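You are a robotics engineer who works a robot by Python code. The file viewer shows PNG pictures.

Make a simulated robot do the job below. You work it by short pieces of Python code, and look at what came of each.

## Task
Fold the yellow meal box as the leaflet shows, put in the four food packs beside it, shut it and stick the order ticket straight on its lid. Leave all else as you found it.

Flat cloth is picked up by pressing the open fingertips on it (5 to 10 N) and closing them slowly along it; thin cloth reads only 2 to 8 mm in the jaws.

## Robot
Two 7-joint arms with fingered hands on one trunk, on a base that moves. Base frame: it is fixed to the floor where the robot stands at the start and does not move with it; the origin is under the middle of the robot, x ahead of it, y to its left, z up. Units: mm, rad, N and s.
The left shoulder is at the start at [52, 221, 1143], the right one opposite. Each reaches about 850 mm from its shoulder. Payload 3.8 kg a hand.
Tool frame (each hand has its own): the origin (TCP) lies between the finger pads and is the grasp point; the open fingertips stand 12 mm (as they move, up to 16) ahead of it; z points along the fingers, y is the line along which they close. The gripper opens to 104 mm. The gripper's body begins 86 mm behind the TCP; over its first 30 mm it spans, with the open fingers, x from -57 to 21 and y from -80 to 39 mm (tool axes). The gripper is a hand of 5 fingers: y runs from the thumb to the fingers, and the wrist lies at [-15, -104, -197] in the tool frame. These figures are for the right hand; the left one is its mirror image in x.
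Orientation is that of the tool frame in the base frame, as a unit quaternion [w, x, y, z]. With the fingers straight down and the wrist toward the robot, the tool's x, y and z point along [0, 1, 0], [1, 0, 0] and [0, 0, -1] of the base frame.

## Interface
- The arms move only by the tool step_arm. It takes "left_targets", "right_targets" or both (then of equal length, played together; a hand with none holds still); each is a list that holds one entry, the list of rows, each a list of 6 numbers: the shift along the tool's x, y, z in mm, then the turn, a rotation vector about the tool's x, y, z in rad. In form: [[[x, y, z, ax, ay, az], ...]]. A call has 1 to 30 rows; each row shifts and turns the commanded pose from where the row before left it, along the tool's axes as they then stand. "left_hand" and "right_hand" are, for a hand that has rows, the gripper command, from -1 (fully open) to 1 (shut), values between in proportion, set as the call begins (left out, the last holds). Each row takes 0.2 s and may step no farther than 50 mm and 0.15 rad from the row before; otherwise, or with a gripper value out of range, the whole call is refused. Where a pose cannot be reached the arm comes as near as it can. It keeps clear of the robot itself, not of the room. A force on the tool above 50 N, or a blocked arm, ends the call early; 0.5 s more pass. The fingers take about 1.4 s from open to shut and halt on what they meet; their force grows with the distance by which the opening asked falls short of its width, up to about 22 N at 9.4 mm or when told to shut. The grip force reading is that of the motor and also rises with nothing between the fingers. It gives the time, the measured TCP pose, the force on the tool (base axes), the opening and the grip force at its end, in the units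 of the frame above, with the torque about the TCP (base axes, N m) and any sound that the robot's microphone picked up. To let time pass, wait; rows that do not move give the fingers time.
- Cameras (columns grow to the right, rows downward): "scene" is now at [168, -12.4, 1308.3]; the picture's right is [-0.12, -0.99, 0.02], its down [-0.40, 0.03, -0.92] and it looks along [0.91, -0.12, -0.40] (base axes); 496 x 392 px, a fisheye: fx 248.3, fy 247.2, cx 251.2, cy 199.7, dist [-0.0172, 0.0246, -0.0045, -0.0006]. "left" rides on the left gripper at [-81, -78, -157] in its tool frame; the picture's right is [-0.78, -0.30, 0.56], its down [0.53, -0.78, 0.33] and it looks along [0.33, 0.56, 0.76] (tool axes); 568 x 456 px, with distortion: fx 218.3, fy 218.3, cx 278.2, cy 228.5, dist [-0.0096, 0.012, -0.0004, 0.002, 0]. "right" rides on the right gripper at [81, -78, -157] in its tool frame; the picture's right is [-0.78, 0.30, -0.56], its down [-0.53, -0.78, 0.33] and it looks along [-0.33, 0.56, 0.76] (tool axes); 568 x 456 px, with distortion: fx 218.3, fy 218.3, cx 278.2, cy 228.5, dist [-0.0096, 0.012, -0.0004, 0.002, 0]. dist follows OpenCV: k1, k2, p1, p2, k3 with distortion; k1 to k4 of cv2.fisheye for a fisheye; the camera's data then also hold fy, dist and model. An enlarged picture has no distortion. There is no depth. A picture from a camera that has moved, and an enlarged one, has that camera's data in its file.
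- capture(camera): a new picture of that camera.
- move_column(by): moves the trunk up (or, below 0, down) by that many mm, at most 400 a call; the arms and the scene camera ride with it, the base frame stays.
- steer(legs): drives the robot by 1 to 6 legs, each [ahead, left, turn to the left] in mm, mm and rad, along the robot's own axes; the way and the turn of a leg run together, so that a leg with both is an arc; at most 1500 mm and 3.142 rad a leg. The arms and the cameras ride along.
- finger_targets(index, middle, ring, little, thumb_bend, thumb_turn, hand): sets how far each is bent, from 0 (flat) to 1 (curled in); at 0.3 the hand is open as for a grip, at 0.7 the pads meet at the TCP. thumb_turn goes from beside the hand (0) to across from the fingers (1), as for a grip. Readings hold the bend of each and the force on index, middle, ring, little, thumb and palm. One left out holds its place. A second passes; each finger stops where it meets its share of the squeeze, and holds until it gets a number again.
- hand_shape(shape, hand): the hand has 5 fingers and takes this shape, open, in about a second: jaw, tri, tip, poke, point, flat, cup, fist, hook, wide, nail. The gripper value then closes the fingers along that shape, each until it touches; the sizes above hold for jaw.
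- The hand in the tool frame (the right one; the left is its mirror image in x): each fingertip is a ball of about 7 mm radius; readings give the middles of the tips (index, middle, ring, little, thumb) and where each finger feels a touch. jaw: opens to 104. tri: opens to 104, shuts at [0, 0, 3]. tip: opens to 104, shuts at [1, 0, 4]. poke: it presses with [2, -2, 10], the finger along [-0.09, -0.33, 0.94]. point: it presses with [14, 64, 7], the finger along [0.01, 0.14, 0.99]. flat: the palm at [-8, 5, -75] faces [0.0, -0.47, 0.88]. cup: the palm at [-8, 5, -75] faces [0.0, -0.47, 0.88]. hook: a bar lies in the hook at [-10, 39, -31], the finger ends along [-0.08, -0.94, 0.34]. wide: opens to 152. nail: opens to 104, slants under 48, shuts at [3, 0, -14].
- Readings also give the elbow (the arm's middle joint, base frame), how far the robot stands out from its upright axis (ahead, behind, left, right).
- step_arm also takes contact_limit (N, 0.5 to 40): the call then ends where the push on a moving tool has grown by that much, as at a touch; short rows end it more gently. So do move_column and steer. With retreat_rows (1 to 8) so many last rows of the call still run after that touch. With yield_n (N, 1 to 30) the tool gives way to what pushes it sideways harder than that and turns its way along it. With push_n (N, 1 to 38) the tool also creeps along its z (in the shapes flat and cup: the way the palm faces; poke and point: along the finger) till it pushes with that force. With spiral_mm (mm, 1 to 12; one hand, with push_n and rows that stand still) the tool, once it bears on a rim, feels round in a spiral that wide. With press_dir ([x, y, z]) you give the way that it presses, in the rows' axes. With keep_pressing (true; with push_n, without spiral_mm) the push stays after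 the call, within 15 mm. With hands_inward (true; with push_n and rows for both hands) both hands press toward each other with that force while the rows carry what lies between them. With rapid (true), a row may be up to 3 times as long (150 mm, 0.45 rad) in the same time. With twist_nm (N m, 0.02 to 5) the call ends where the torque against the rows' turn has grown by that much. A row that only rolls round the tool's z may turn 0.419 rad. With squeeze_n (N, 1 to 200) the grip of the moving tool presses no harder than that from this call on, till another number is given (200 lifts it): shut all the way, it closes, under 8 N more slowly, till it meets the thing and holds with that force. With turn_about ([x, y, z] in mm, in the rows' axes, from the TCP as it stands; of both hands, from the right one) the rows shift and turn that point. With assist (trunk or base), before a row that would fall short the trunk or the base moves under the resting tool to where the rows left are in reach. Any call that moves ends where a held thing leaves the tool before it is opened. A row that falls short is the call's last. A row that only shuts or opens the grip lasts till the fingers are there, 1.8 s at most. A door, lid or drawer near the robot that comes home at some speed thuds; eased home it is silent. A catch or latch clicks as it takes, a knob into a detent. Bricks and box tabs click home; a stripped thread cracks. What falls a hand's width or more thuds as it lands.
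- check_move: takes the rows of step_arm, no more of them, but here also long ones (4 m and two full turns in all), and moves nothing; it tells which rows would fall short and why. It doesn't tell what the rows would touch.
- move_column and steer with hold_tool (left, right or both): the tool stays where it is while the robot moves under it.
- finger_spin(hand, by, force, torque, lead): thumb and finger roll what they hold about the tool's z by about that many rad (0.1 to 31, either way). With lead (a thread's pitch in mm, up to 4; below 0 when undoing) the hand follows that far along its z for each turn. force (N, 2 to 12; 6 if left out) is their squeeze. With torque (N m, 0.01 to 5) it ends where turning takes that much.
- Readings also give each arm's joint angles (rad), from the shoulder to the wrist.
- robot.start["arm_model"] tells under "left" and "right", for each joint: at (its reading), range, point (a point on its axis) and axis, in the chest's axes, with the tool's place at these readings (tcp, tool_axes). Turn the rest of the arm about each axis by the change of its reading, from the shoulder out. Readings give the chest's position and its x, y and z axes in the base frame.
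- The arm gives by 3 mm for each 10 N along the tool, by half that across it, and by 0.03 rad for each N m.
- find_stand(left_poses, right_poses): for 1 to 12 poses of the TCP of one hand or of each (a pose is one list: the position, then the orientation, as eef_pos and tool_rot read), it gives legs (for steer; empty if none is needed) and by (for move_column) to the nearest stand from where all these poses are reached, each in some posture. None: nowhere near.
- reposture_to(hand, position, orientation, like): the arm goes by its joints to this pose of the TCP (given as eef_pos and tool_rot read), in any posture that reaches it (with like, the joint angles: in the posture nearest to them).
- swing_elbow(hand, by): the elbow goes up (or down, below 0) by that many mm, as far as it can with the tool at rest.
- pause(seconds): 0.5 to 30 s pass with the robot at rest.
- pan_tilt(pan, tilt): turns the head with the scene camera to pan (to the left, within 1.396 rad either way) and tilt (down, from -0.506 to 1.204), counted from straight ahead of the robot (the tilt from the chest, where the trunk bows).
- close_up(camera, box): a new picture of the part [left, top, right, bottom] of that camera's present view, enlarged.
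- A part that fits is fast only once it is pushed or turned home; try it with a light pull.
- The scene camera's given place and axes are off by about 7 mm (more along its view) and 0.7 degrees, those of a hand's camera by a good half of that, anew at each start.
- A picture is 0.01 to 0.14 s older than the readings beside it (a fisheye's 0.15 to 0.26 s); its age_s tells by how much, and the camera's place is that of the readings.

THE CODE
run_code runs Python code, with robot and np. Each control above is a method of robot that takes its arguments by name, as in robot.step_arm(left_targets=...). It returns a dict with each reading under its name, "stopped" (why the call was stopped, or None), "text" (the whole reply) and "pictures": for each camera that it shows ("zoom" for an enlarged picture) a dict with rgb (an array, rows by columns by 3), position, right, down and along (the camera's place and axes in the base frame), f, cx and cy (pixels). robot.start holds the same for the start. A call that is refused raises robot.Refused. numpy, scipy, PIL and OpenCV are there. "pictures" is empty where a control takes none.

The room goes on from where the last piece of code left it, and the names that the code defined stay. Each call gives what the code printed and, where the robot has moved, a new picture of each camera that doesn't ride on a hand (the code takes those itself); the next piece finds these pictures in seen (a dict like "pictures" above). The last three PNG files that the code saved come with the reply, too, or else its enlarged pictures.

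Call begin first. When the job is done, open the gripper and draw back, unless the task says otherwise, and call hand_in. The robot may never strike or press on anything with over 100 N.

Request:
begin()

```text
The code runs in /workdir/runs/start0.
time: 0.0
left_eef_pos: [508.2, 76.3, 988.6]
left_tool_rot: [0.0, 0.707, 0.707, 0.0]
left_contact_force: [1.1, -0.4, 0.6]
left_moment: [0.0, -0.03, -0.02]
left_width: 103.8
left_grasp_force: 0.0
left_shape: jaw
left_bend: [0.3, 0.3, 0.3, 0.3, 0.3, 0.97]
left_finger forces: [0.0, 0.0, 0.0, 0.1, 0.0, 0.1]
left_fingertips: [[-5.8, 58.2, 3.0], [11.1, 58.5, 3.9], [27.9, 60.3, 0.7], [43.4, 57.1, -19.4], [0.0, -59.1, 1.8]]
left_joint angles: [0.834, 0.126, -0.473, 2.033, 0.147, -2.009, 0.534]
left_elbow: [258.8, 245.8, 937.2]
right_eef_pos: [482.1, -281.3, 911.5]
right_tool_rot: [0.0, 0.707, 0.707, 0.0]
right_contact_force: [-0.4, 0.9, 0.4]
right_moment: [0.01, 0.03, 0.02]
right_width: 103.5
right_grasp_force: 0.0
right_shape: jaw
right_bend: [0.3, 0.3, 0.3, 0.3, 0.3, 0.97]
right_finger forces: [0.1, 0.0, 0.1, 0.1, 0.1, 0.0]
right_fingertips: [[5.9, 57.6, 2.2], [-11.3, 58.7, 4.9], [-27.8, 58.8, 0.0], [-42.9, 57.3, -19.1], [-0.4, -59.2, 2.0]]
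right_joint angles: [0.67, 1.302, -0.555, 2.199, -2.222, 1.227, -2.335]
right_elbow: [117.8, -501.8, 1073.9]
trunk travel left (down, up): [-221.0, 235.0]
robot x, y, heading: [-2.4, 4.4, -0.007]
stands out: [584.0, 316.0, 310.0, 574.0]
chest position: [12.4, -0.4, 1149.3]
chest axes: [[0.9893, 0.0, -0.1458], [0.0, 1.0, 0.0001], [0.1458, -0.0001, 0.9893]]
head pan, tilt: [-0.122, 0.267]
at 0 s; pictures: scene
```

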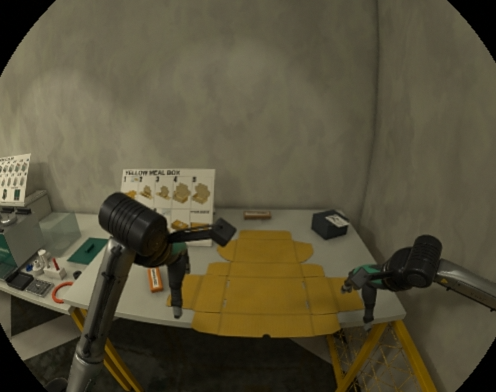

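```python
import json
print(robot.start.keys())
print(json.dumps(robot.start['arm_model'],indent=0)[:4000])
r=robot.close_up(camera='scene',box=[110,160,230,255])
print(r['text'])
r=robot.close_up(camera='scene',box=[160,200,400,380])
r=robot.capture(camera='left')
from PIL import Image
Image.fromarray(r['pictures']['left']['rgb']).save('l.png')
r=robot.capture(camera='right')
Image.fromarray(r['pictures']['right']['rgb']).save('r.png')
print(r['text'])
```

```text
dict_keys(['stopped', 'text', 'time', 'left_eef_pos', 'left_tool_rot', 'left_contact_force', 'left_moment', 'left_width', 'left_grasp_force', 'left_shape', 'left_bend', 'left_finger forces', 'left_fingertips', 'left_joint angles', 'left_elbow', 'right_eef_pos', 'right_tool_rot', 'right_contact_force', 'right_moment', 'right_width', 'right_grasp_force', 'right_shape', 'right_bend', 'right_finger forces', 'right_fingertips', 'right_joint angles', 'right_elbow', 'trunk travel left (down, up)', 'robot x, y, heading', 'stands out', 'chest position', 'chest axes', 'head pan, tilt', 'pictures', 'arm_model'])
{
"left": {
"at": [
0.83462,
0.12636,
-0.47368,
2.03331,
0.14573,
-2.00975,
0.53459
],
"range": [
[
-1.15192,
2.96706
],
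[
-0.40143,
2.56563
],
[
-2.56563,
2.56563
],
[
0.03491,
2.51327
],
[
-2.86234,
2.86234
],
[
-2.00713,
2.00713
],
[
-3.00197,
3.00197
]
],
"point": [
[
39.7,
152.2,
0.2
],
[
39.7,
221.2,
0.2
],
[
104.1,
232.2,
-58.1
],
[
273.3,
244.6,
-175.9
],
[
326.9,
193.6,
-95.8
],
[
381.5,
90.7,
94.4
],
[
420.7,
90.8,
55.8
]
],
"axis": [
[
0.0,
-1.0,
0.0001
],
[
0.6713,
0.0001,
0.7412
],
[
-0.7352,
-0.1261,
0.666
],
[
-0.223,
-0.8829,
-0.4133
],
[
-0.2448,
0.4611,
-0.8529
],
[
-0.3577,
-0.8606,
-0.3626
],
[
-0.7117,
-0.0002,
0.7025
]
],
"slides": [
false,
false,
false,
false,
false,
false,
false
],
"tcp": [
513.6,
75.8,
-85.5
],
"tool_axes": [
[
-0.0003,
1.0,
-0.0001
],
[
0.9893,
0.0003,
0.1457
],
[
0.1457,
0.0,
-0.9893
]
]
},
"right": {
"at": [
0.66968,
1.30202,
-0.55519,
2.19877,
-2.22163,
1.22697,
-2.33508
],
"range": [
[
-1.15192,
2.96706
],
[
-0.40143,
2.56563
],
[
-2.56563,
2.56563
],
[
0.03491,
2.51327
],
[
-2.86234,
2.86234
],
[
-2.00713,
2.00713
],
[
-3.00197,
3.00197
]
],
"point": [
[
39.7,
-152.0,
0.2
],
[
39.7,
-221.0,
0.2
],
[
54.1,
-305.5,
-18.0
],
[
116.9,
-498.4,
-56.7
],
[
211.1,
-447.7,
-35.6
],
[
366.7,
-296.1,
15.0
],
[
405.8,
-296.1,
-23.6
]
],
"axis": [
[
0.0,
-1.0,
0.0001
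],
[
-0.7839,
0.0,
-0.6209
],
[
0.1648,
-0.9641,
-0.208
],
[
-0.0956,
-0.2255,
0.9695
],
[
0.6975,
0.6797,
0.2269
],
[
-0.5071,
0.6919,
-0.514
],
[
0.7118,
-0.0001,
-0.7024
]
],
"slides": [
false,
false,
false,
false,
false,
false,
false
],
"tcp": [
498.7,
-281.2,
-164.9
],
"tool_axes": [
[
-0.0001,
1.0,
-0.0002
],
[
0.9893,
0.0001,
0.1458
],
[
0.1458,
-0.0002,
-0.9893
]
]
}
}
3.51 times; it has an f, cx and cy of its own
taken
at 0 s; pictures: l.png, r.png
```

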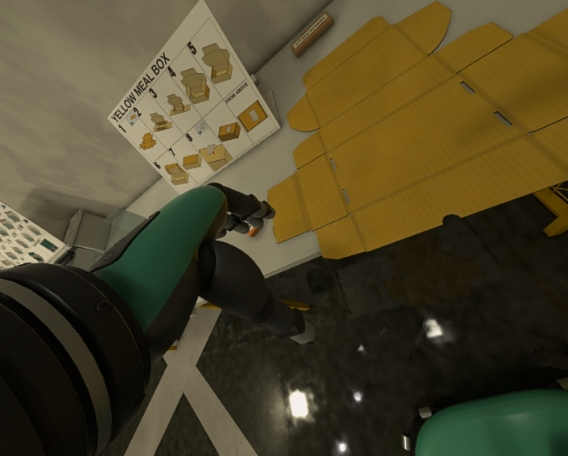

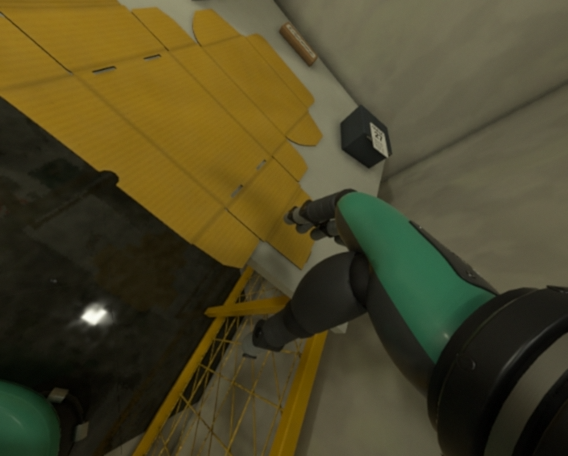

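```python
r=robot.close_up(camera='left',box=[100,0,300,200])
Image.fromarray(r['pictures']['zoom']['rgb']).save('a.png')
print({k:(v if k!='rgb' else v.shape) for k,v in r['pictures']['zoom'].items()})
r=robot.close_up(camera='scene',box=[115,165,225,252])
Image.fromarray(r['pictures']['zoom']['rgb']).save('b.png')
r=robot.close_up(camera='scene',box=[160,190,400,380])
Image.fromarray(r['pictures']['zoom']['rgb']).save('c.png')
```

```text
{'position': array([ 430.4,   -5.2, 1146.5]), 'right': array([-0.296 , -0.7763, -0.5566]), 'down': array([-0.777 ,  0.5345, -0.3324]), 'along': array([ 0.5555,  0.3341, -0.7614]), 'f': 497.6, 'cx': 463.4, 'cy': 518.0, 'age_s': 0.044, 'rgb': (453, 568, 3)}
at 0 s; pictures: a.png, b.png, c.png
```

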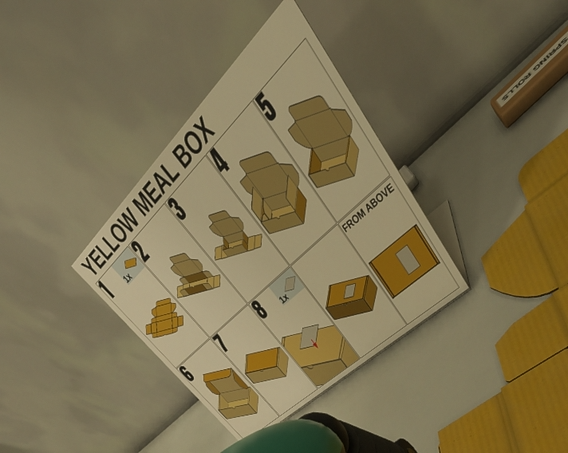

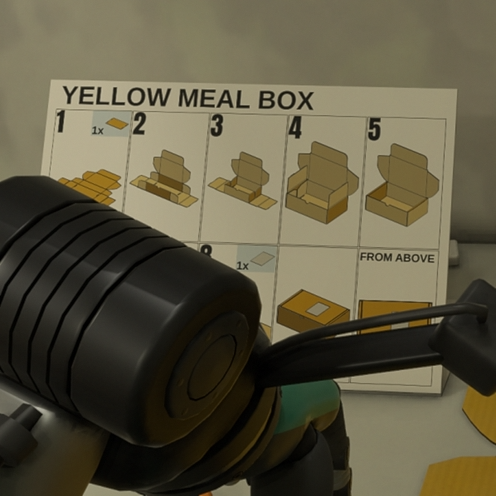

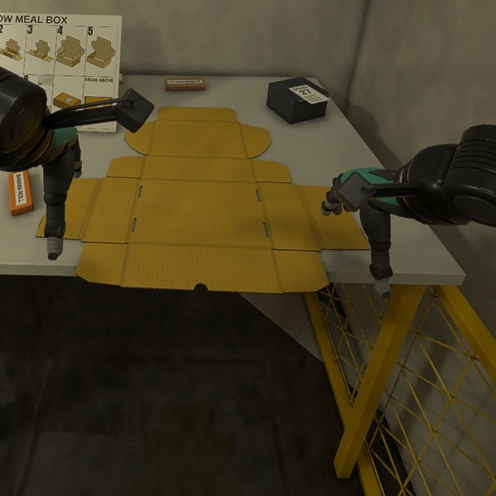

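```python
import numpy as np, cv2, time
from scipy.spatial.transform import Rotation as Rot, Slerp
from PIL import Image, ImageDraw
np.set_printoptions(precision=3,suppress=True,linewidth=150)
S=dict(robot.start)
def upd(r):
    for k,v in r.items():
        if k not in('pictures',): S[k]=v
    return r
def q2R(q): return Rot.from_quat([q[1],q[2],q[3],q[0]]).as_matrix()
def R2q(R):
    q=Rot.from_matrix(R).as_quat(); return [float(q[3]),float(q[0]),float(q[1]),float(q[2])]
def pose(h): return np.array(S[h+'_eef_pos'],float), q2R(S[h+'_tool_rot'])
RD=np.array([[0,1,0],[1,0,0],[0,0,-1.]]).T
def rv(v): return Rot.from_rotvec(v).as_matrix()
def Rx(d): return rv([np.radians(d),0,0])
def Ry(d): return rv([0,np.radians(d),0])
def Rz(d): return rv([0,0,np.radians(d)])
def interp(p0,R0,p1,R1,step=30,astep=0.12,n=None):
    d=np.linalg.norm(p1-p0); w=Rot.from_matrix(R0.T@R1).as_rotvec(); a=np.linalg.norm(w)
    if n is None: n=max(1,int(np.ceil(max(d/step,a/astep))))
    return [(p0+(p1-p0)*i/n, R0@rv(w*i/n)) for i in range(1,n+1)]
def torows(p0,R0,path):
    rows=[]
    for p,R in path:
        rows.append([float(x) for x in list(R0.T@(p-p0))+list(Rot.from_matrix(R0.T@R).as_rotvec())]); p0,R0=p,R
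    return rows
def brief(r,hs=('left','right')):
    s='t=%.1f stopped=%s'%(r['time'],r['stopped'])
    for h in hs:
        s+='\n %s p=%s q=%s F=%s w=%s gf=%s ff=%s'%(h,r.get(h+'_eef_pos'),r.get(h+'_tool_rot'),r.get(h+'_contact_force'),r.get(h+'_width'),r.get(h+'_grasp_force'),r.get(h+'_finger forces'))
    print(s)
def move(h,p=None,R=None,step=30,astep=0.12,g=None,quiet=False,**kw):
    p0,R0=pose(h)
    p=p0 if p is None else np.array(p,float); R=R0 if R is None else R
    rows=torows(p0,R0,interp(p0,R0,p,R,step,astep))
    for i in range(0,len(rows),30):
        a={h+'_targets':[rows[i:i+30]]}
        if g is not None: a[h+'_hand']=g
        r=upd(robot.step_arm(**a,**kw))
        if r['stopped']: break
    if not quiet: brief(r,(h,))
    return r
p,R=pose('left')
print(robot.check_move(left_targets=[torows(p,R,[(np.array([430,400,1000.]),R)])])['text'])
r=move('left',[430,400,1000])
print(r['text']); print(r.keys())
```

```text
every row is in reach
left fingertips at the last pose, as now bent (base frame): [[488.0, 393.0, 997.0], [489.0, 410.0, 996.0], [490.0, 427.0, 1000.0], [487.0, 442.0, 1019.0], [371.0, 399.0, 998.0]]
t=3.0 stopped=None
 left p=[430.0, 400.3, 1000.4] q=[0.0, 0.707, 0.707, 0.0] F=[-0.2, -1.1, 0.8] w=103.8 gf=0.0 ff=[0.0, 0.0, 0.1, 0.0, 0.0, 0.0]
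time: 3.0
left_eef_pos: [430.0, 400.3, 1000.4]
left_tool_rot: [0.0, 0.707, 0.707, 0.0]
left_contact_force: [-0.2, -1.1, 0.8]
left_moment: [0.01, 0.0, 0.0]
left_width: 103.8
left_grasp_force: 0.0
left_shape: jaw
left_bend: [0.3, 0.3, 0.3, 0.3, 0.3, 0.97]
left_finger forces: [0.0, 0.0, 0.1, 0.0, 0.0, 0.0]
left_fingertips: [[-5.8, 58.2, 3.0], [11.1, 58.5, 3.9], [27.9, 60.3, 0.7], [43.4, 57.1, -19.4], [0.0, -59.1, 1.8]]
left_joint angles: [0.169, 0.932, 0.513, 2.183, 1.038, -1.696, 0.227]
left_elbow: [80.6, 466.5, 979.0]
right_eef_pos: [482.3, -281.5, 911.0]
right_tool_rot: [0.0, 0.707, 0.707, 0.0]
right_contact_force: [-0.1, 0.5, -0.2]
right_moment: [0.01, 0.02, -0.01]
right_width: 103.5
right_grasp_force: 0.0
right_shape: jaw
right_bend: [0.3, 0.3, 0.3, 0.3, 0.3, 0.97]
right_finger forces: [0.0, 0.0, 0.0, 0.0, 0.0, 0.0]
right_fingertips: [[5.9, 57.6, 2.2], [-11.3, 58.7, 4.9], [-27.8, 58.8, 0.0], [-42.9, 57.3, -19.1], [-0.4, -59.2, 2.0]]
right_joint angles: [0.668, 1.3, -0.557, 2.197, -2.224, 1.225, -2.335]
right_elbow: [119.1, -496.7, 1077.4]
left joints allow a turn about the tool's z of: [1.92, -1.047]
trunk travel left (down, up): [-221.0, 235.0]
robot x, y, heading: [-2.4, 4.4, -0.007]
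stands out: [558.0, 316.0, 537.0, 574.0]
chest position: [12.4, -0.5, 1149.5]
chest axes: [[0.9893, 0.0, -0.1456], [0.0, 1.0, 0.0002], [0.1456, -0.0002, 0.9893]]
head pan, tilt: [-0.122, 0.267]
dict_keys(['stopped', 'text', 'time', 'left_eef_pos', 'left_tool_rot', 'left_contact_force', 'left_moment', 'left_width', 'left_grasp_force', 'left_shape', 'left_bend', 'left_finger forces', 'left_fingertips', 'left_joint angles', 'left_elbow', 'right_eef_pos', 'right_tool_rot', 'right_contact_force', 'right_moment', 'right_width', 'right_grasp_force', 'right_shape', 'right_bend', 'right_finger forces', 'right_fingertips', 'right_joint angles', 'right_elbow', "left joints allow a turn about the tool's z of", 'trunk travel left (down, up)', 'robot x, y, heading', 'stands out', 'chest position', 'chest axes', 'head pan, tilt', 'pictures'])
at 3 s; pictures: scene
```

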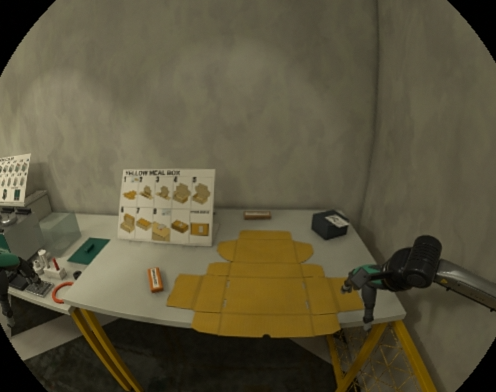

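```python
def zoom(cam,box,name=None,scale=1):
    r=robot.close_up(camera=cam,box=list(map(float,box))); z=r['pictures']['zoom']
    if name:
        im=Image.fromarray(z['rgb'])
        if scale!=1: im=im.resize((int(im.width*scale),int(im.height*scale)),Image.LANCZOS)
        im.save(name)
    return z
z=zoom('scene',[115,165,220,250],'a.png',2)
z=zoom('scene',[118,172,175,212],'b.png',2)
z=zoom('scene',[160,172,220,212],'c.png',2)
```

```text
at 3 s; pictures: a.png, b.png, c.png
```

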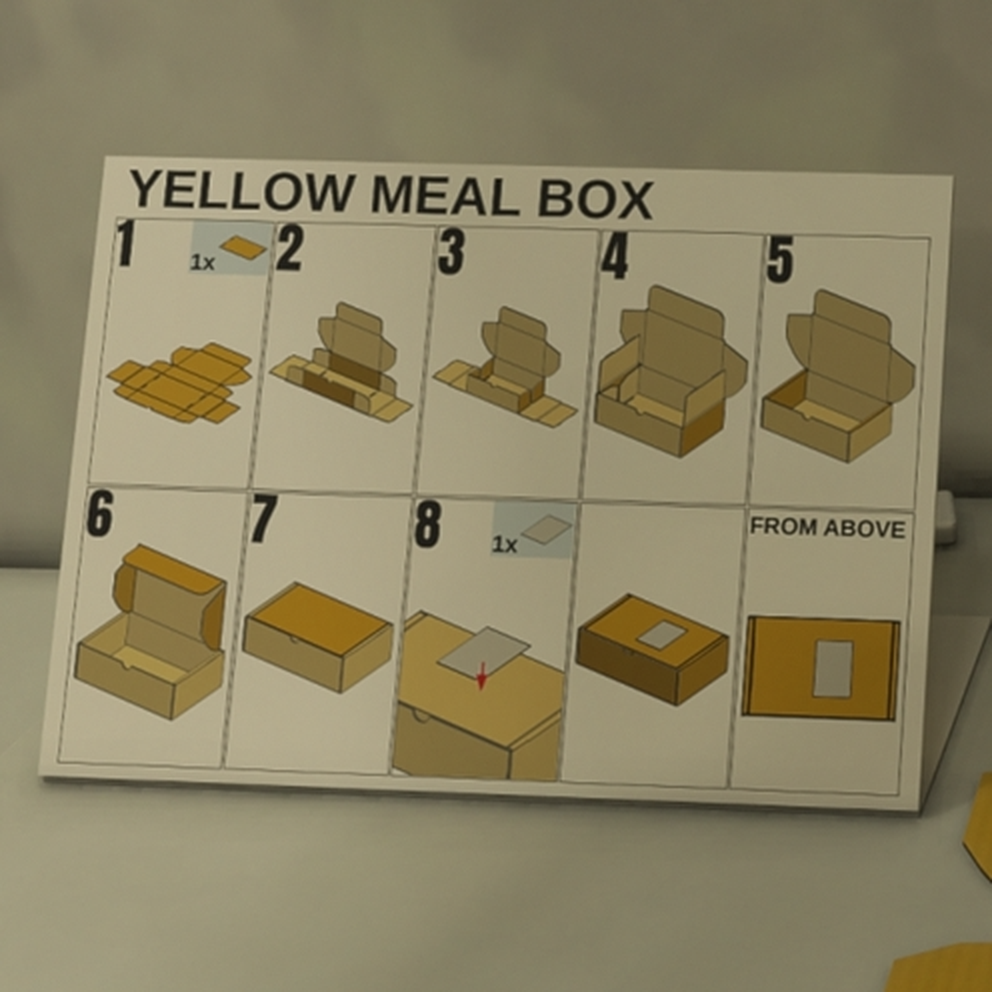

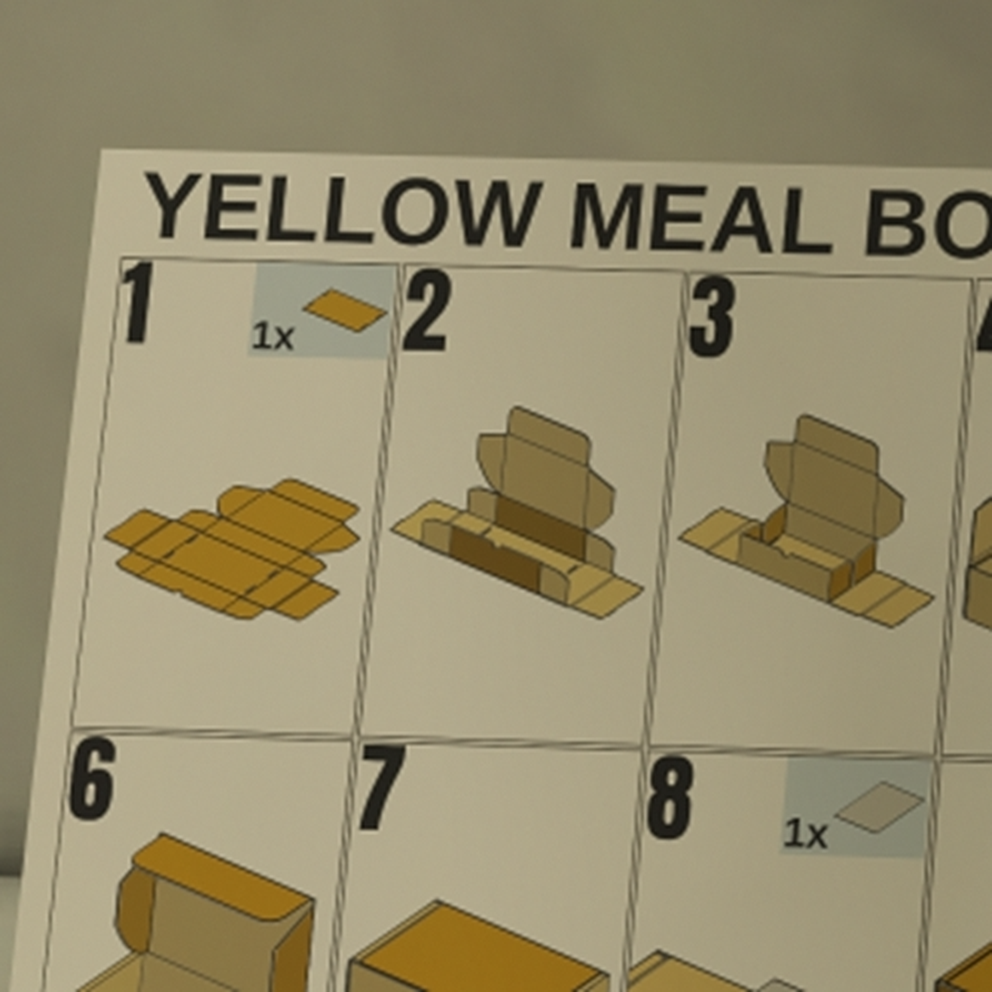

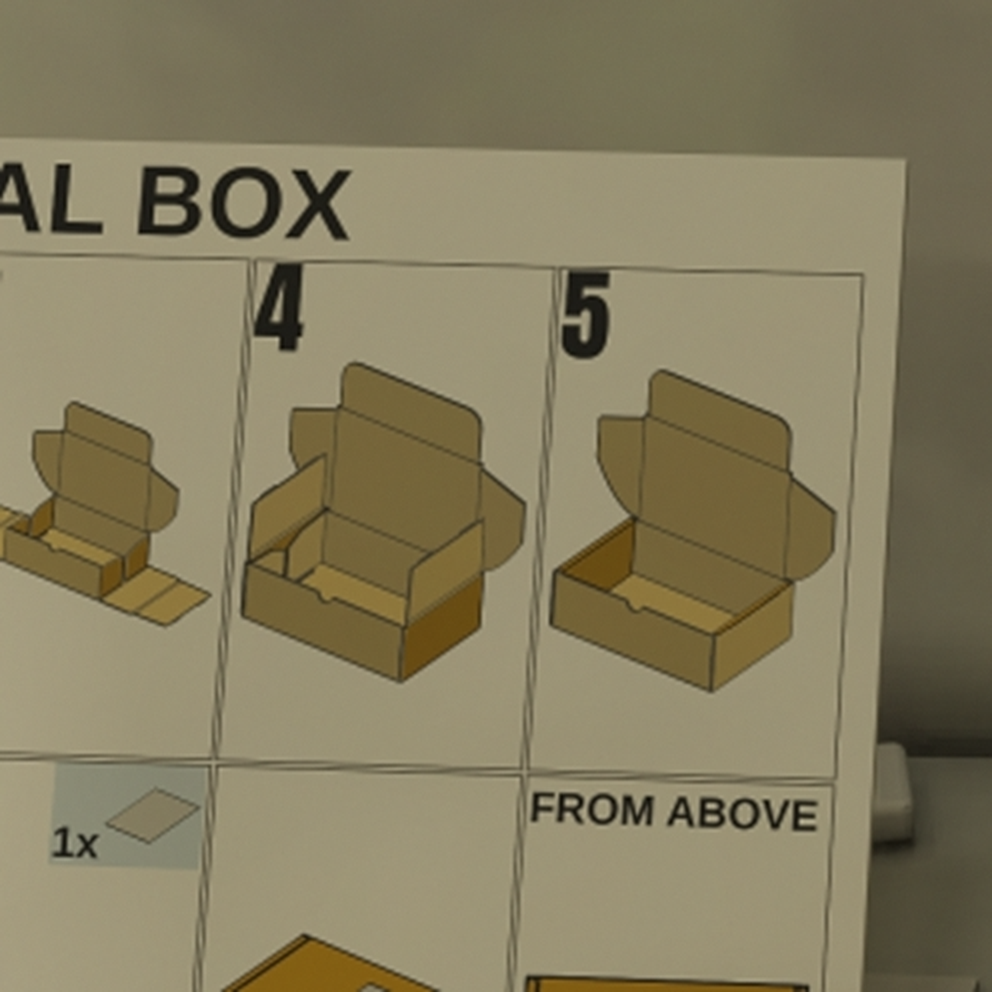

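```python
z=zoom('scene',[115,205,175,248],'a.png',2)
z=zoom('scene',[160,205,220,248],'b.png',2)
p,R=pose('right')
r=move('right',[400,-450,1000])
r=upd(robot.pan_tilt(pan=-0.1,tilt=0.55))
z=zoom('scene',[60,90,430,320],'c.png',2)
```

```text
t=5.0 stopped=None
 right p=[400.1, -450.1, 1000.9] q=[0.0, 0.707, 0.707, 0.0] F=[0.0, -0.3, 0.2] w=103.8 gf=0.0 ff=[0.0, 0.0, 0.0, 0.0, 0.0, 0.0]
at 6 s; pictures: scene, a.png, b.png, c.png
```

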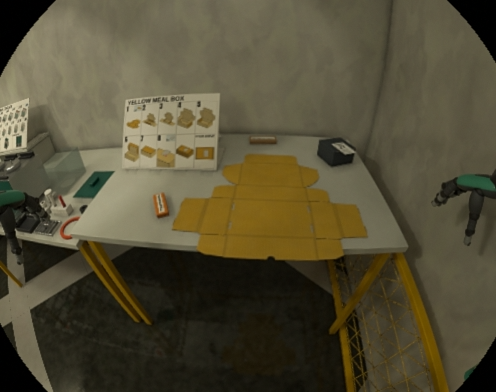

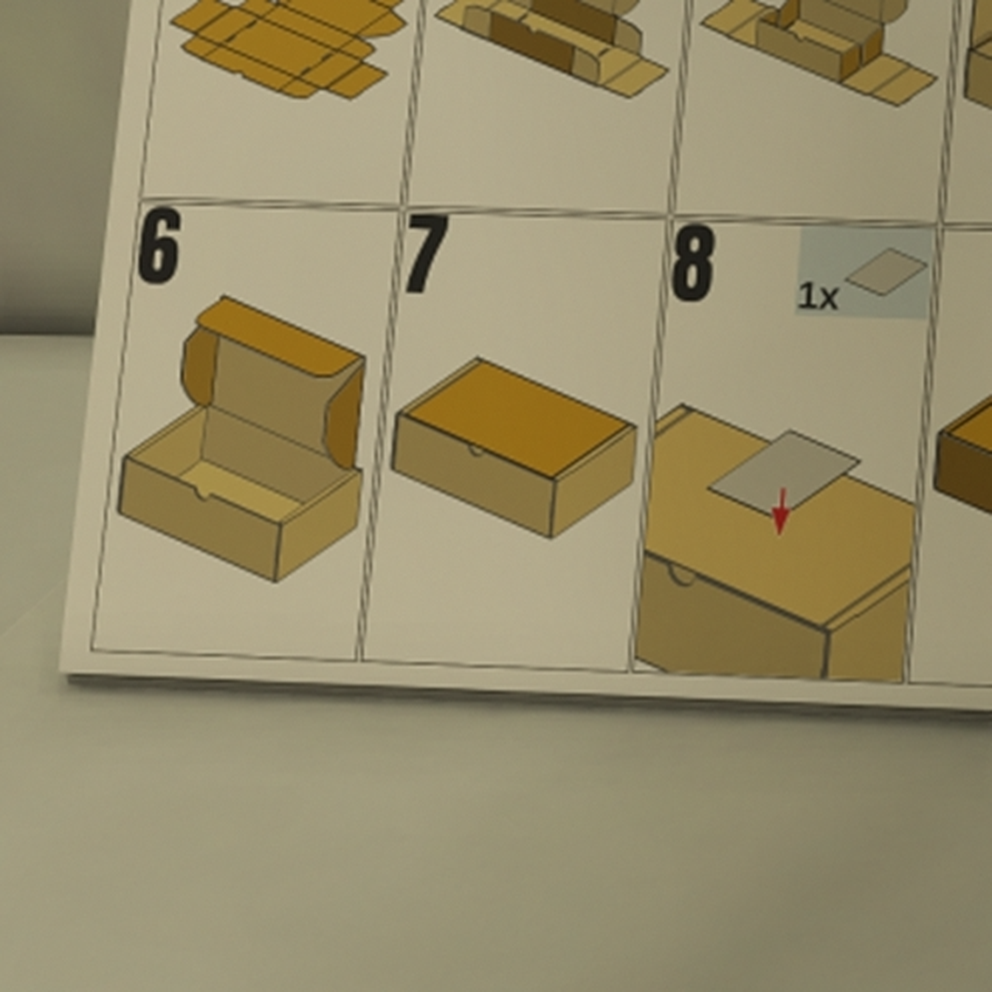

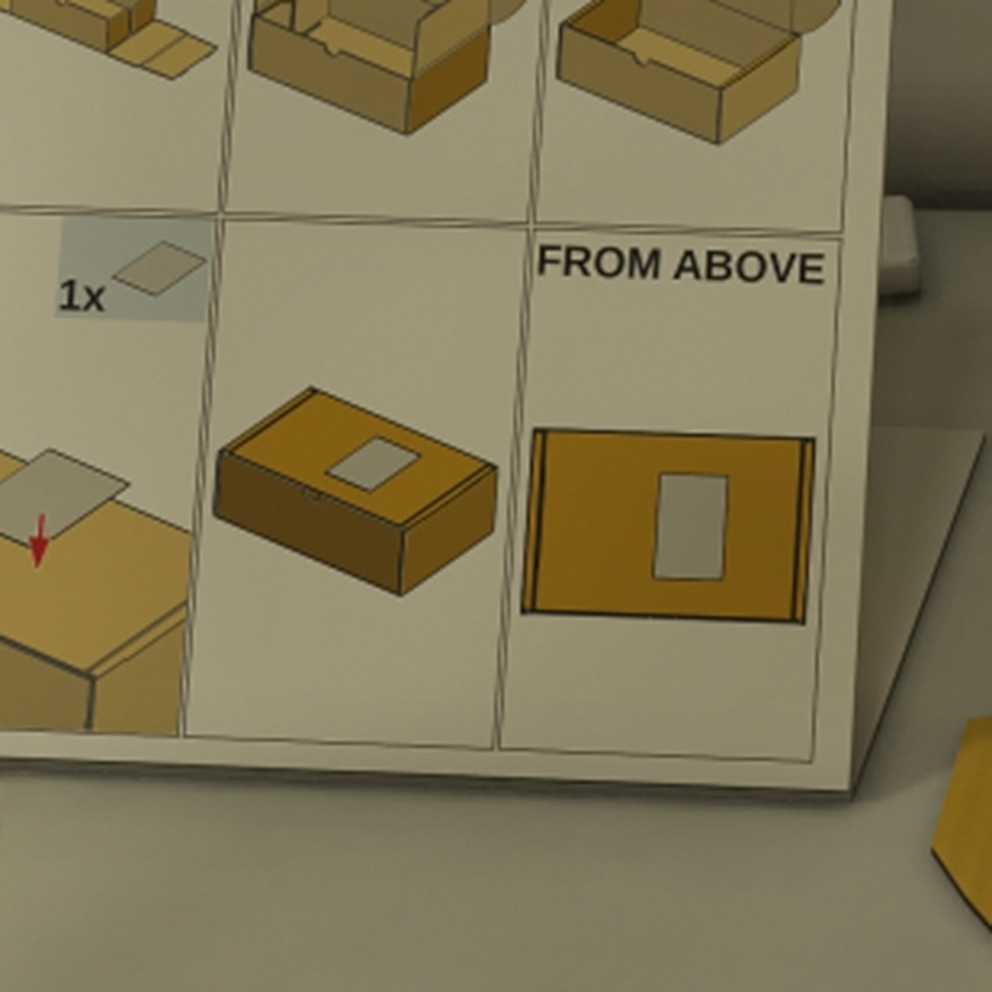

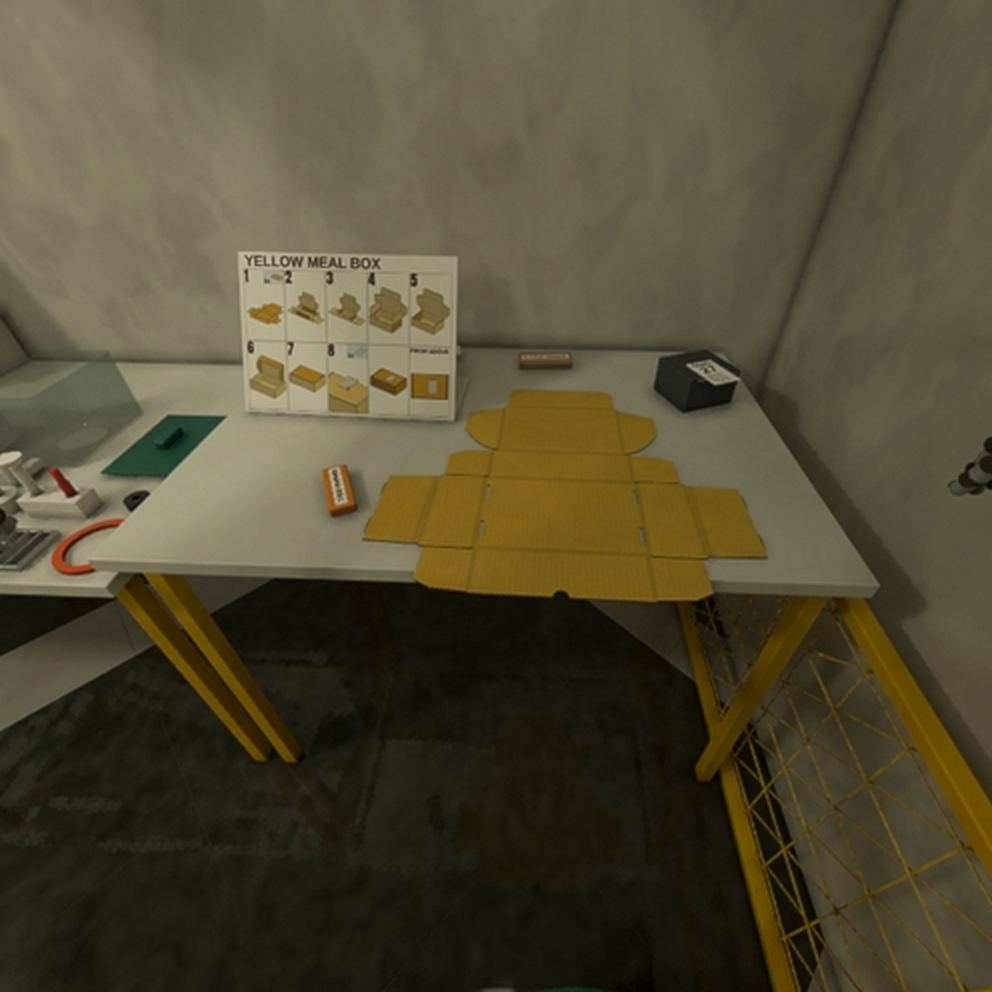

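```python
r=robot.capture(camera='scene'); sc=r['pictures']['scene']; print({k:v for k,v in sc.items() if k!='rgb'})
r=robot.capture(camera='left'); lc=r['pictures']['left']; print({k:v for k,v in lc.items() if k!='rgb'})
def Kof(c): return np.array([[c['f'],0,c['cx']],[0,c.get('fy',c['f']),c['cy']],[0,0,1.]])
def camR(c): return np.array([c['right'],c['down'],c['along']]).T
def ray(c,u,v):
    pt=np.array([[[u,v]]],float); K=Kof(c)
    if 'dist' in c and c['dist'] is not None:
        D=np.array(c['dist'],float)
        n=cv2.fisheye.undistortPoints(pt,K,D)[0,0] if len(D)==4 else cv2.undistortPoints(pt,K,D)[0,0]
    else: n=np.array([(u-c['cx'])/K[0,0],(v-c['cy'])/K[1,1]])
    d=camR(c)@np.array([n[0],n[1],1]); return np.array(c['position'],float),d/np.linalg.norm(d)
def proj(c,P):
    P=np.atleast_2d(np.array(P,float)); X=(P-np.array(c['position']))@camR(c); K=Kof(c)
    if 'dist' in c and c['dist'] is not None:
        D=np.array(c['dist'],float)
        if len(D)==4: return cv2.fisheye.projectPoints(X[None],np.zeros(3),np.zeros(3),K,D)[0][0]
        return cv2.projectPoints(X,np.zeros(3),np.zeros(3),K,D)[0][:,0]
    return np.c_[X[:,0]/X[:,2]*K[0,0]+c['cx'],X[:,1]/X[:,2]*K[1,1]+c['cy']]
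def onz(c,u,v,z):
    o,d=ray(c,u,v); return o+d*(z-o[2])/d[2]
def tri(*obs):
    A=np.zeros((3,3));b=np.zeros(3);rs=[]
    for c,u,v in obs:
        o,d=ray(c,u,v); M=np.eye(3)-np.outer(d,d); A+=M;b+=M@o; rs.append((o,M))
    P=np.linalg.solve(A,b); return P,[round(float(np.linalg.norm(M@(P-o))),1) for o,M in rs]
def ortho(c,z,x0,x1,y0,y1,s=1.5,name=None,grid=50):
    # top view: up = +x, left = +y
    H=int((x1-x0)*s);W=int((y1-y0)*s)
    xs=x1-(np.arange(H)+.5)/s; ys=y1-(np.arange(W)+.5)/s
    X,Y=np.meshgrid(xs,ys,indexing='ij'); P=np.c_[X.ravel(),Y.ravel(),np.full(X.size,z)]
    uv=proj(c,P).reshape(H,W,2).astype(np.float32)
    im=cv2.remap(c['rgb'],uv[...,0],uv[...,1],cv2.INTER_CUBIC)
    im=Image.fromarray(im); d=ImageDraw.Draw(im)
    if grid:
        for x in np.arange(np.ceil(x0/grid)*grid,x1,grid):
            d.line([(0,(x1-x)*s),(W,(x1-x)*s)],fill=(0,255,255),width=1) if False else None
            d.text((2,(x1-x)*s-5),str(int(x)),fill=(255,255,255))
            for y in np.arange(np.ceil(y0/grid)*grid,y1,grid):
                u,v=(y1-y)*s,(x1-x)*s; d.line([(u-3,v),(u+3,v)],fill=(0,255,255)); d.line([(u,v-3),(u,v+3)],fill=(0,255,255))
        for y in np.arange(np.ceil(y0/grid)*grid,y1,grid): d.text(((y1-y)*s-10,2),str(int(y)),fill=(255,255,255))
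    if name: im.save(name)
    return im
L0=None
r=robot.capture(camera='right'); rc=r['pictures']['right']
Image.fromarray(rc['rgb']).resize((1136,912),Image.LANCZOS).save('b.png')
Image.fromarray(lc['rgb']).resize((1136,912),Image.LANCZOS).save('a.png')
zs=zoom('scene',[160,140,380,280],'c.png',2)
```

```text
{'position': array([ 159.5,   -9.5, 1281.5]), 'right': array([-0.097, -0.995,  0.014]), 'down': array([-0.637,  0.051, -0.769]), 'along': array([ 0.764, -0.084, -0.639]), 'f': 248.3, 'cx': 251.2, 'cy': 199.7, 'fy': 247.2, 'dist': array([-0.017,  0.025, -0.004, -0.001]), 'model': 'fisheye', 'age_s': 0.191}
{'position': array([ 352.4,  318.4, 1156.6]), 'right': array([-0.298, -0.776, -0.556]), 'down': array([-0.777,  0.536, -0.331]), 'along': array([ 0.554,  0.334, -0.762]), 'f': 218.3, 'cx': 278.2, 'cy': 228.5, 'fy': 218.3, 'dist': array([-0.01 ,  0.012, -0.   ,  0.002,  0.   ]), 'model': 'radial', 'age_s': 0.034}
at 6 s; pictures: b.png, a.png, c.png
```

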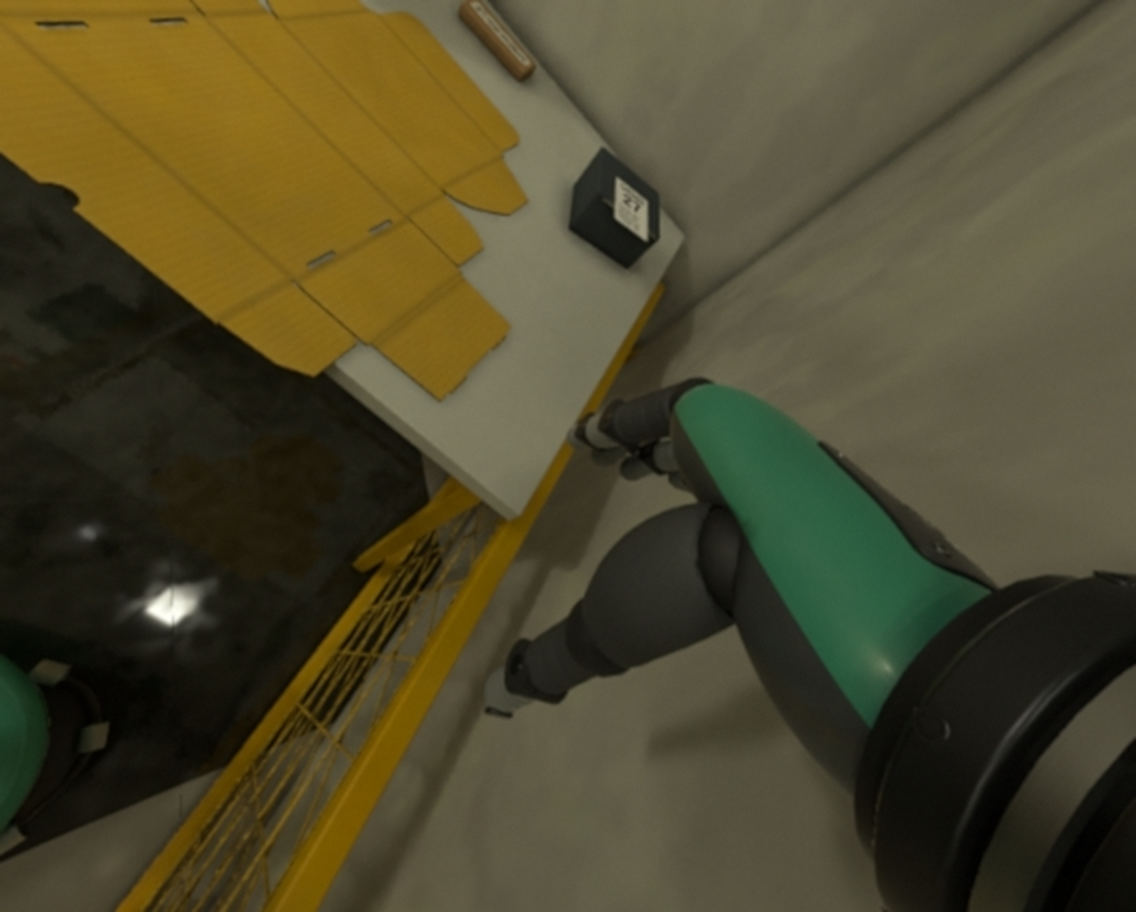

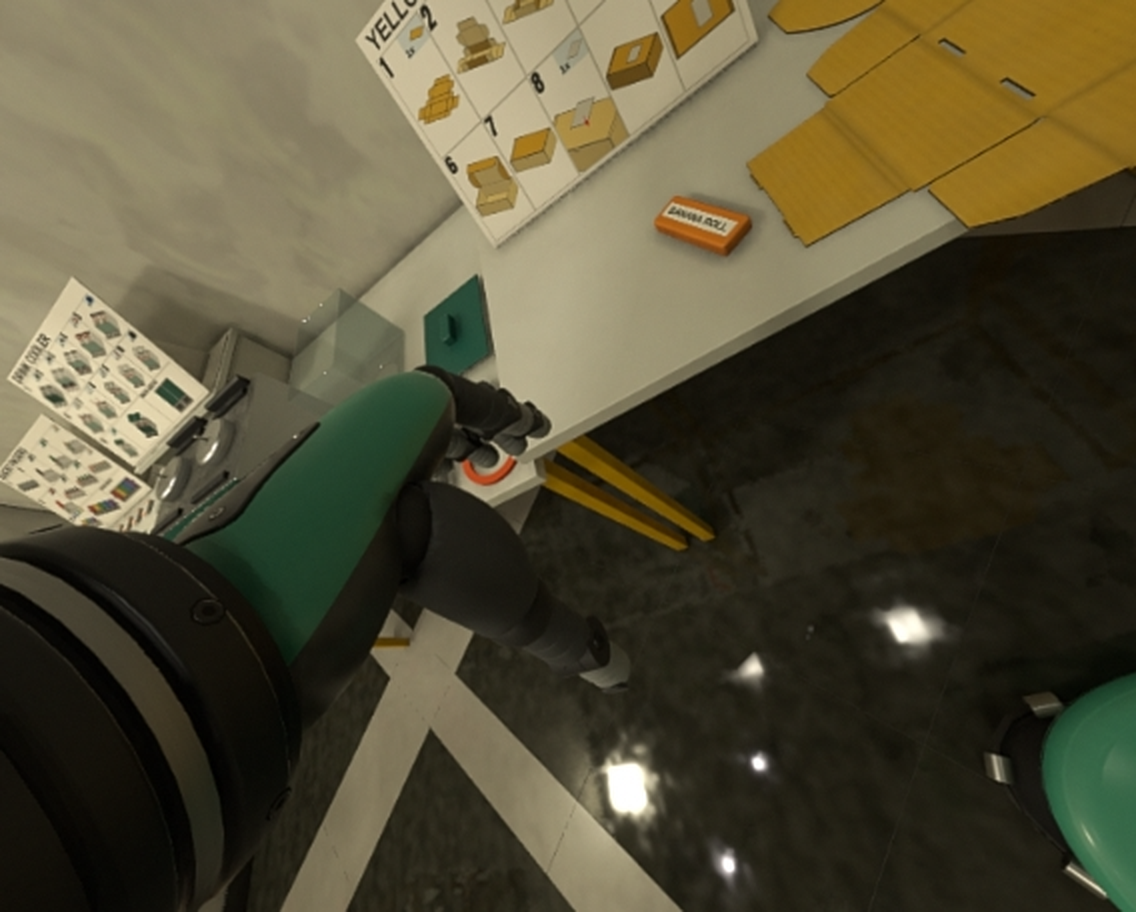

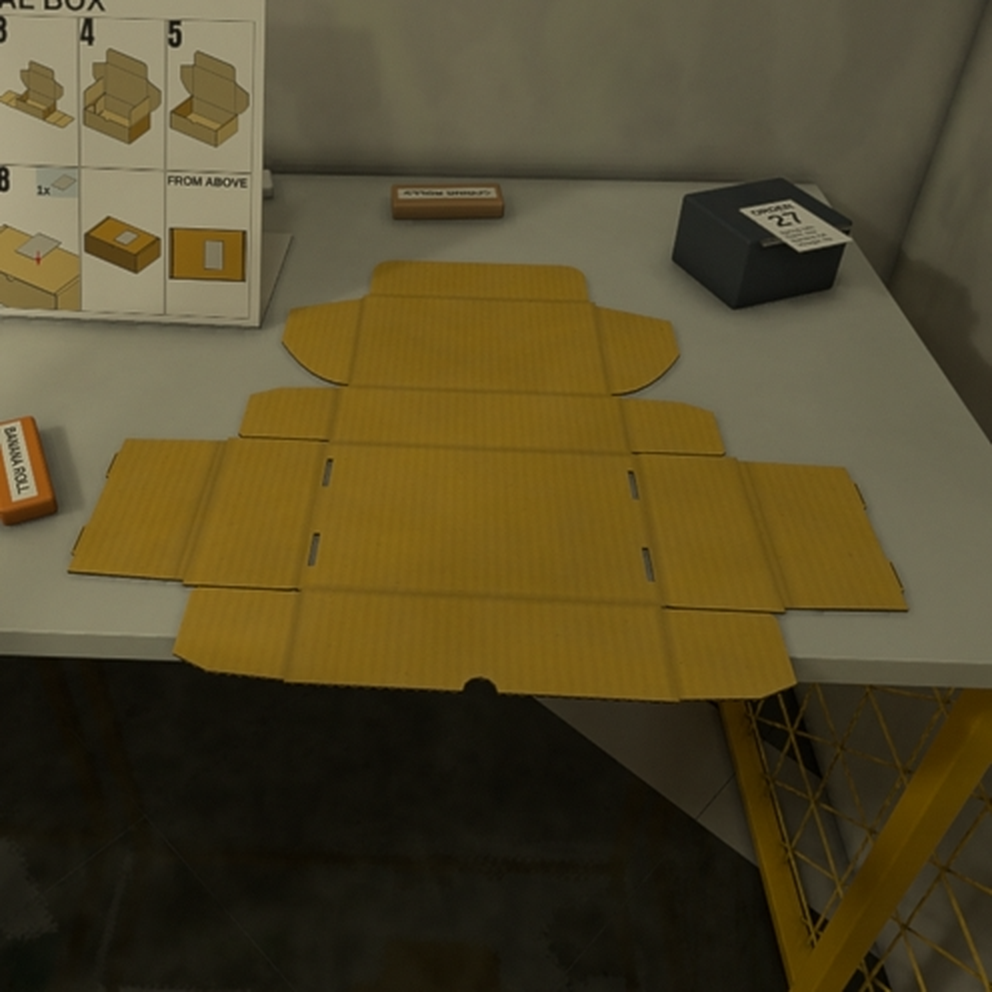

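```python
def h(u,v): return ((u+.5)/2-.5,(v+.5)/2-.5)
print(tri((zs,*h(908,610)),(rc,*h(441,399))))
print(tri((zs,*h(848,467)),(rc,*h(510,326))))
print(tri((zs,*h(68,572)),(lc,*h(806,245))))
print(tri((zs,*h(125,439)),(lc,*h(747,164))))
print(tri((zs,*h(314,549)),(lc,*h(1017,89)),(rc,*h(62,25))))
print(tri((zs,*h(327,473)),(lc,*h(952,47)),(rc,*h(168,21))))
print(tri((zs,*h(648,564)),(rc,*h(321,260))))
print(tri((zs,*h(633,485)),(rc,*h(381,228))))
```

```text
(array([ 564.606, -393.038,  786.878]), [6.4, 6.4])
(array([ 698.494, -413.108,  793.683]), [5.3, 5.3])
(array([663.868, 166.41 , 769.784]), [7.6, 7.6])
(array([805.535, 143.402, 772.965]), [7.3, 7.3])
(array([664.204,  -2.461, 779.577]), [9.2, 3.4, 6.1])
(array([746.507, -15.799, 779.897]), [10.1, 3.7, 6.5])
(array([ 621.283, -234.69 ,  784.49 ]), [5.8, 5.8])
(array([ 704.588, -248.462,  783.112]), [6.2, 6.2])
at 6 s; pictures: none, as the robot has not moved
```

```python
zw=zoom('scene',[70,110,420,290])
ortho(zw,778,450,1400,-650,550,s=0.9,name='a.png')
ortho(zs,778,480,1250,-500,250,s=1.4,name='b.png')
```

```text
at 6 s; pictures: a.png, b.png
```

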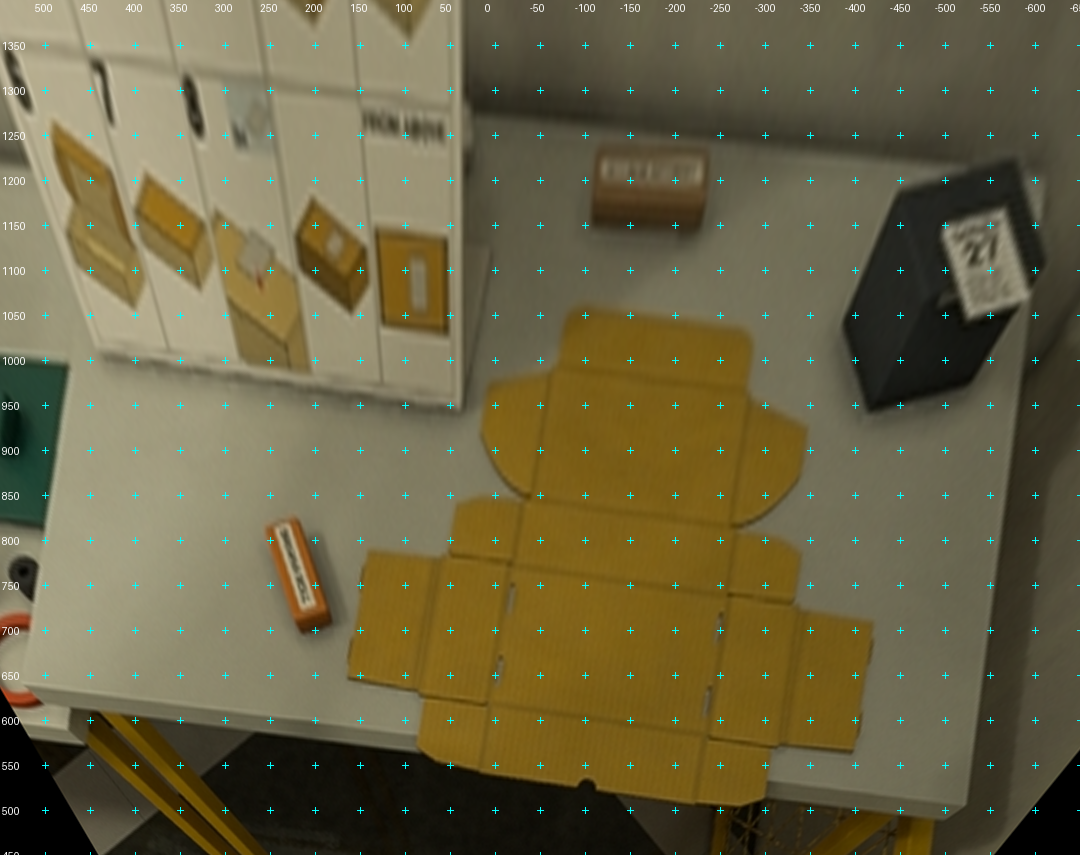

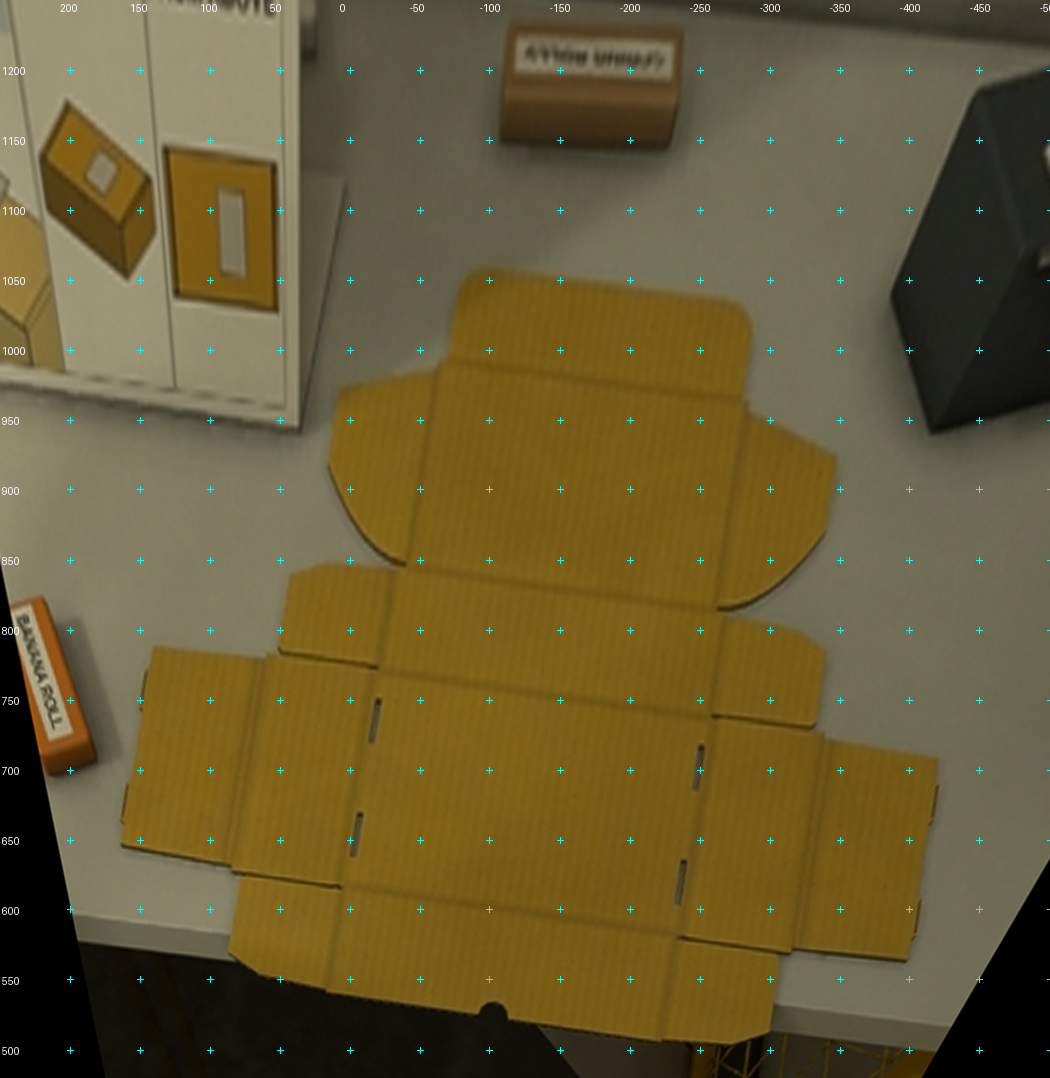

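```python
r=upd(robot.pan_tilt(pan=-1.1,tilt=0.7)); c1=robot.capture(camera='scene')['pictures']['scene']
Image.fromarray(c1['rgb']).resize((992,784),Image.LANCZOS).save('a.png')
r=upd(robot.pan_tilt(pan=1.0,tilt=0.6)); c2=robot.capture(camera='scene')['pictures']['scene']
Image.fromarray(c2['rgb']).resize((992,784),Image.LANCZOS).save('b.png')
r=upd(robot.pan_tilt(pan=0,tilt=1.1)); c3=robot.capture(camera='scene')['pictures']['scene']
Image.fromarray(c3['rgb']).resize((992,784),Image.LANCZOS).save('c.png')
```

```text
at 12 s; pictures: scene, a.png, b.png, c.png
```

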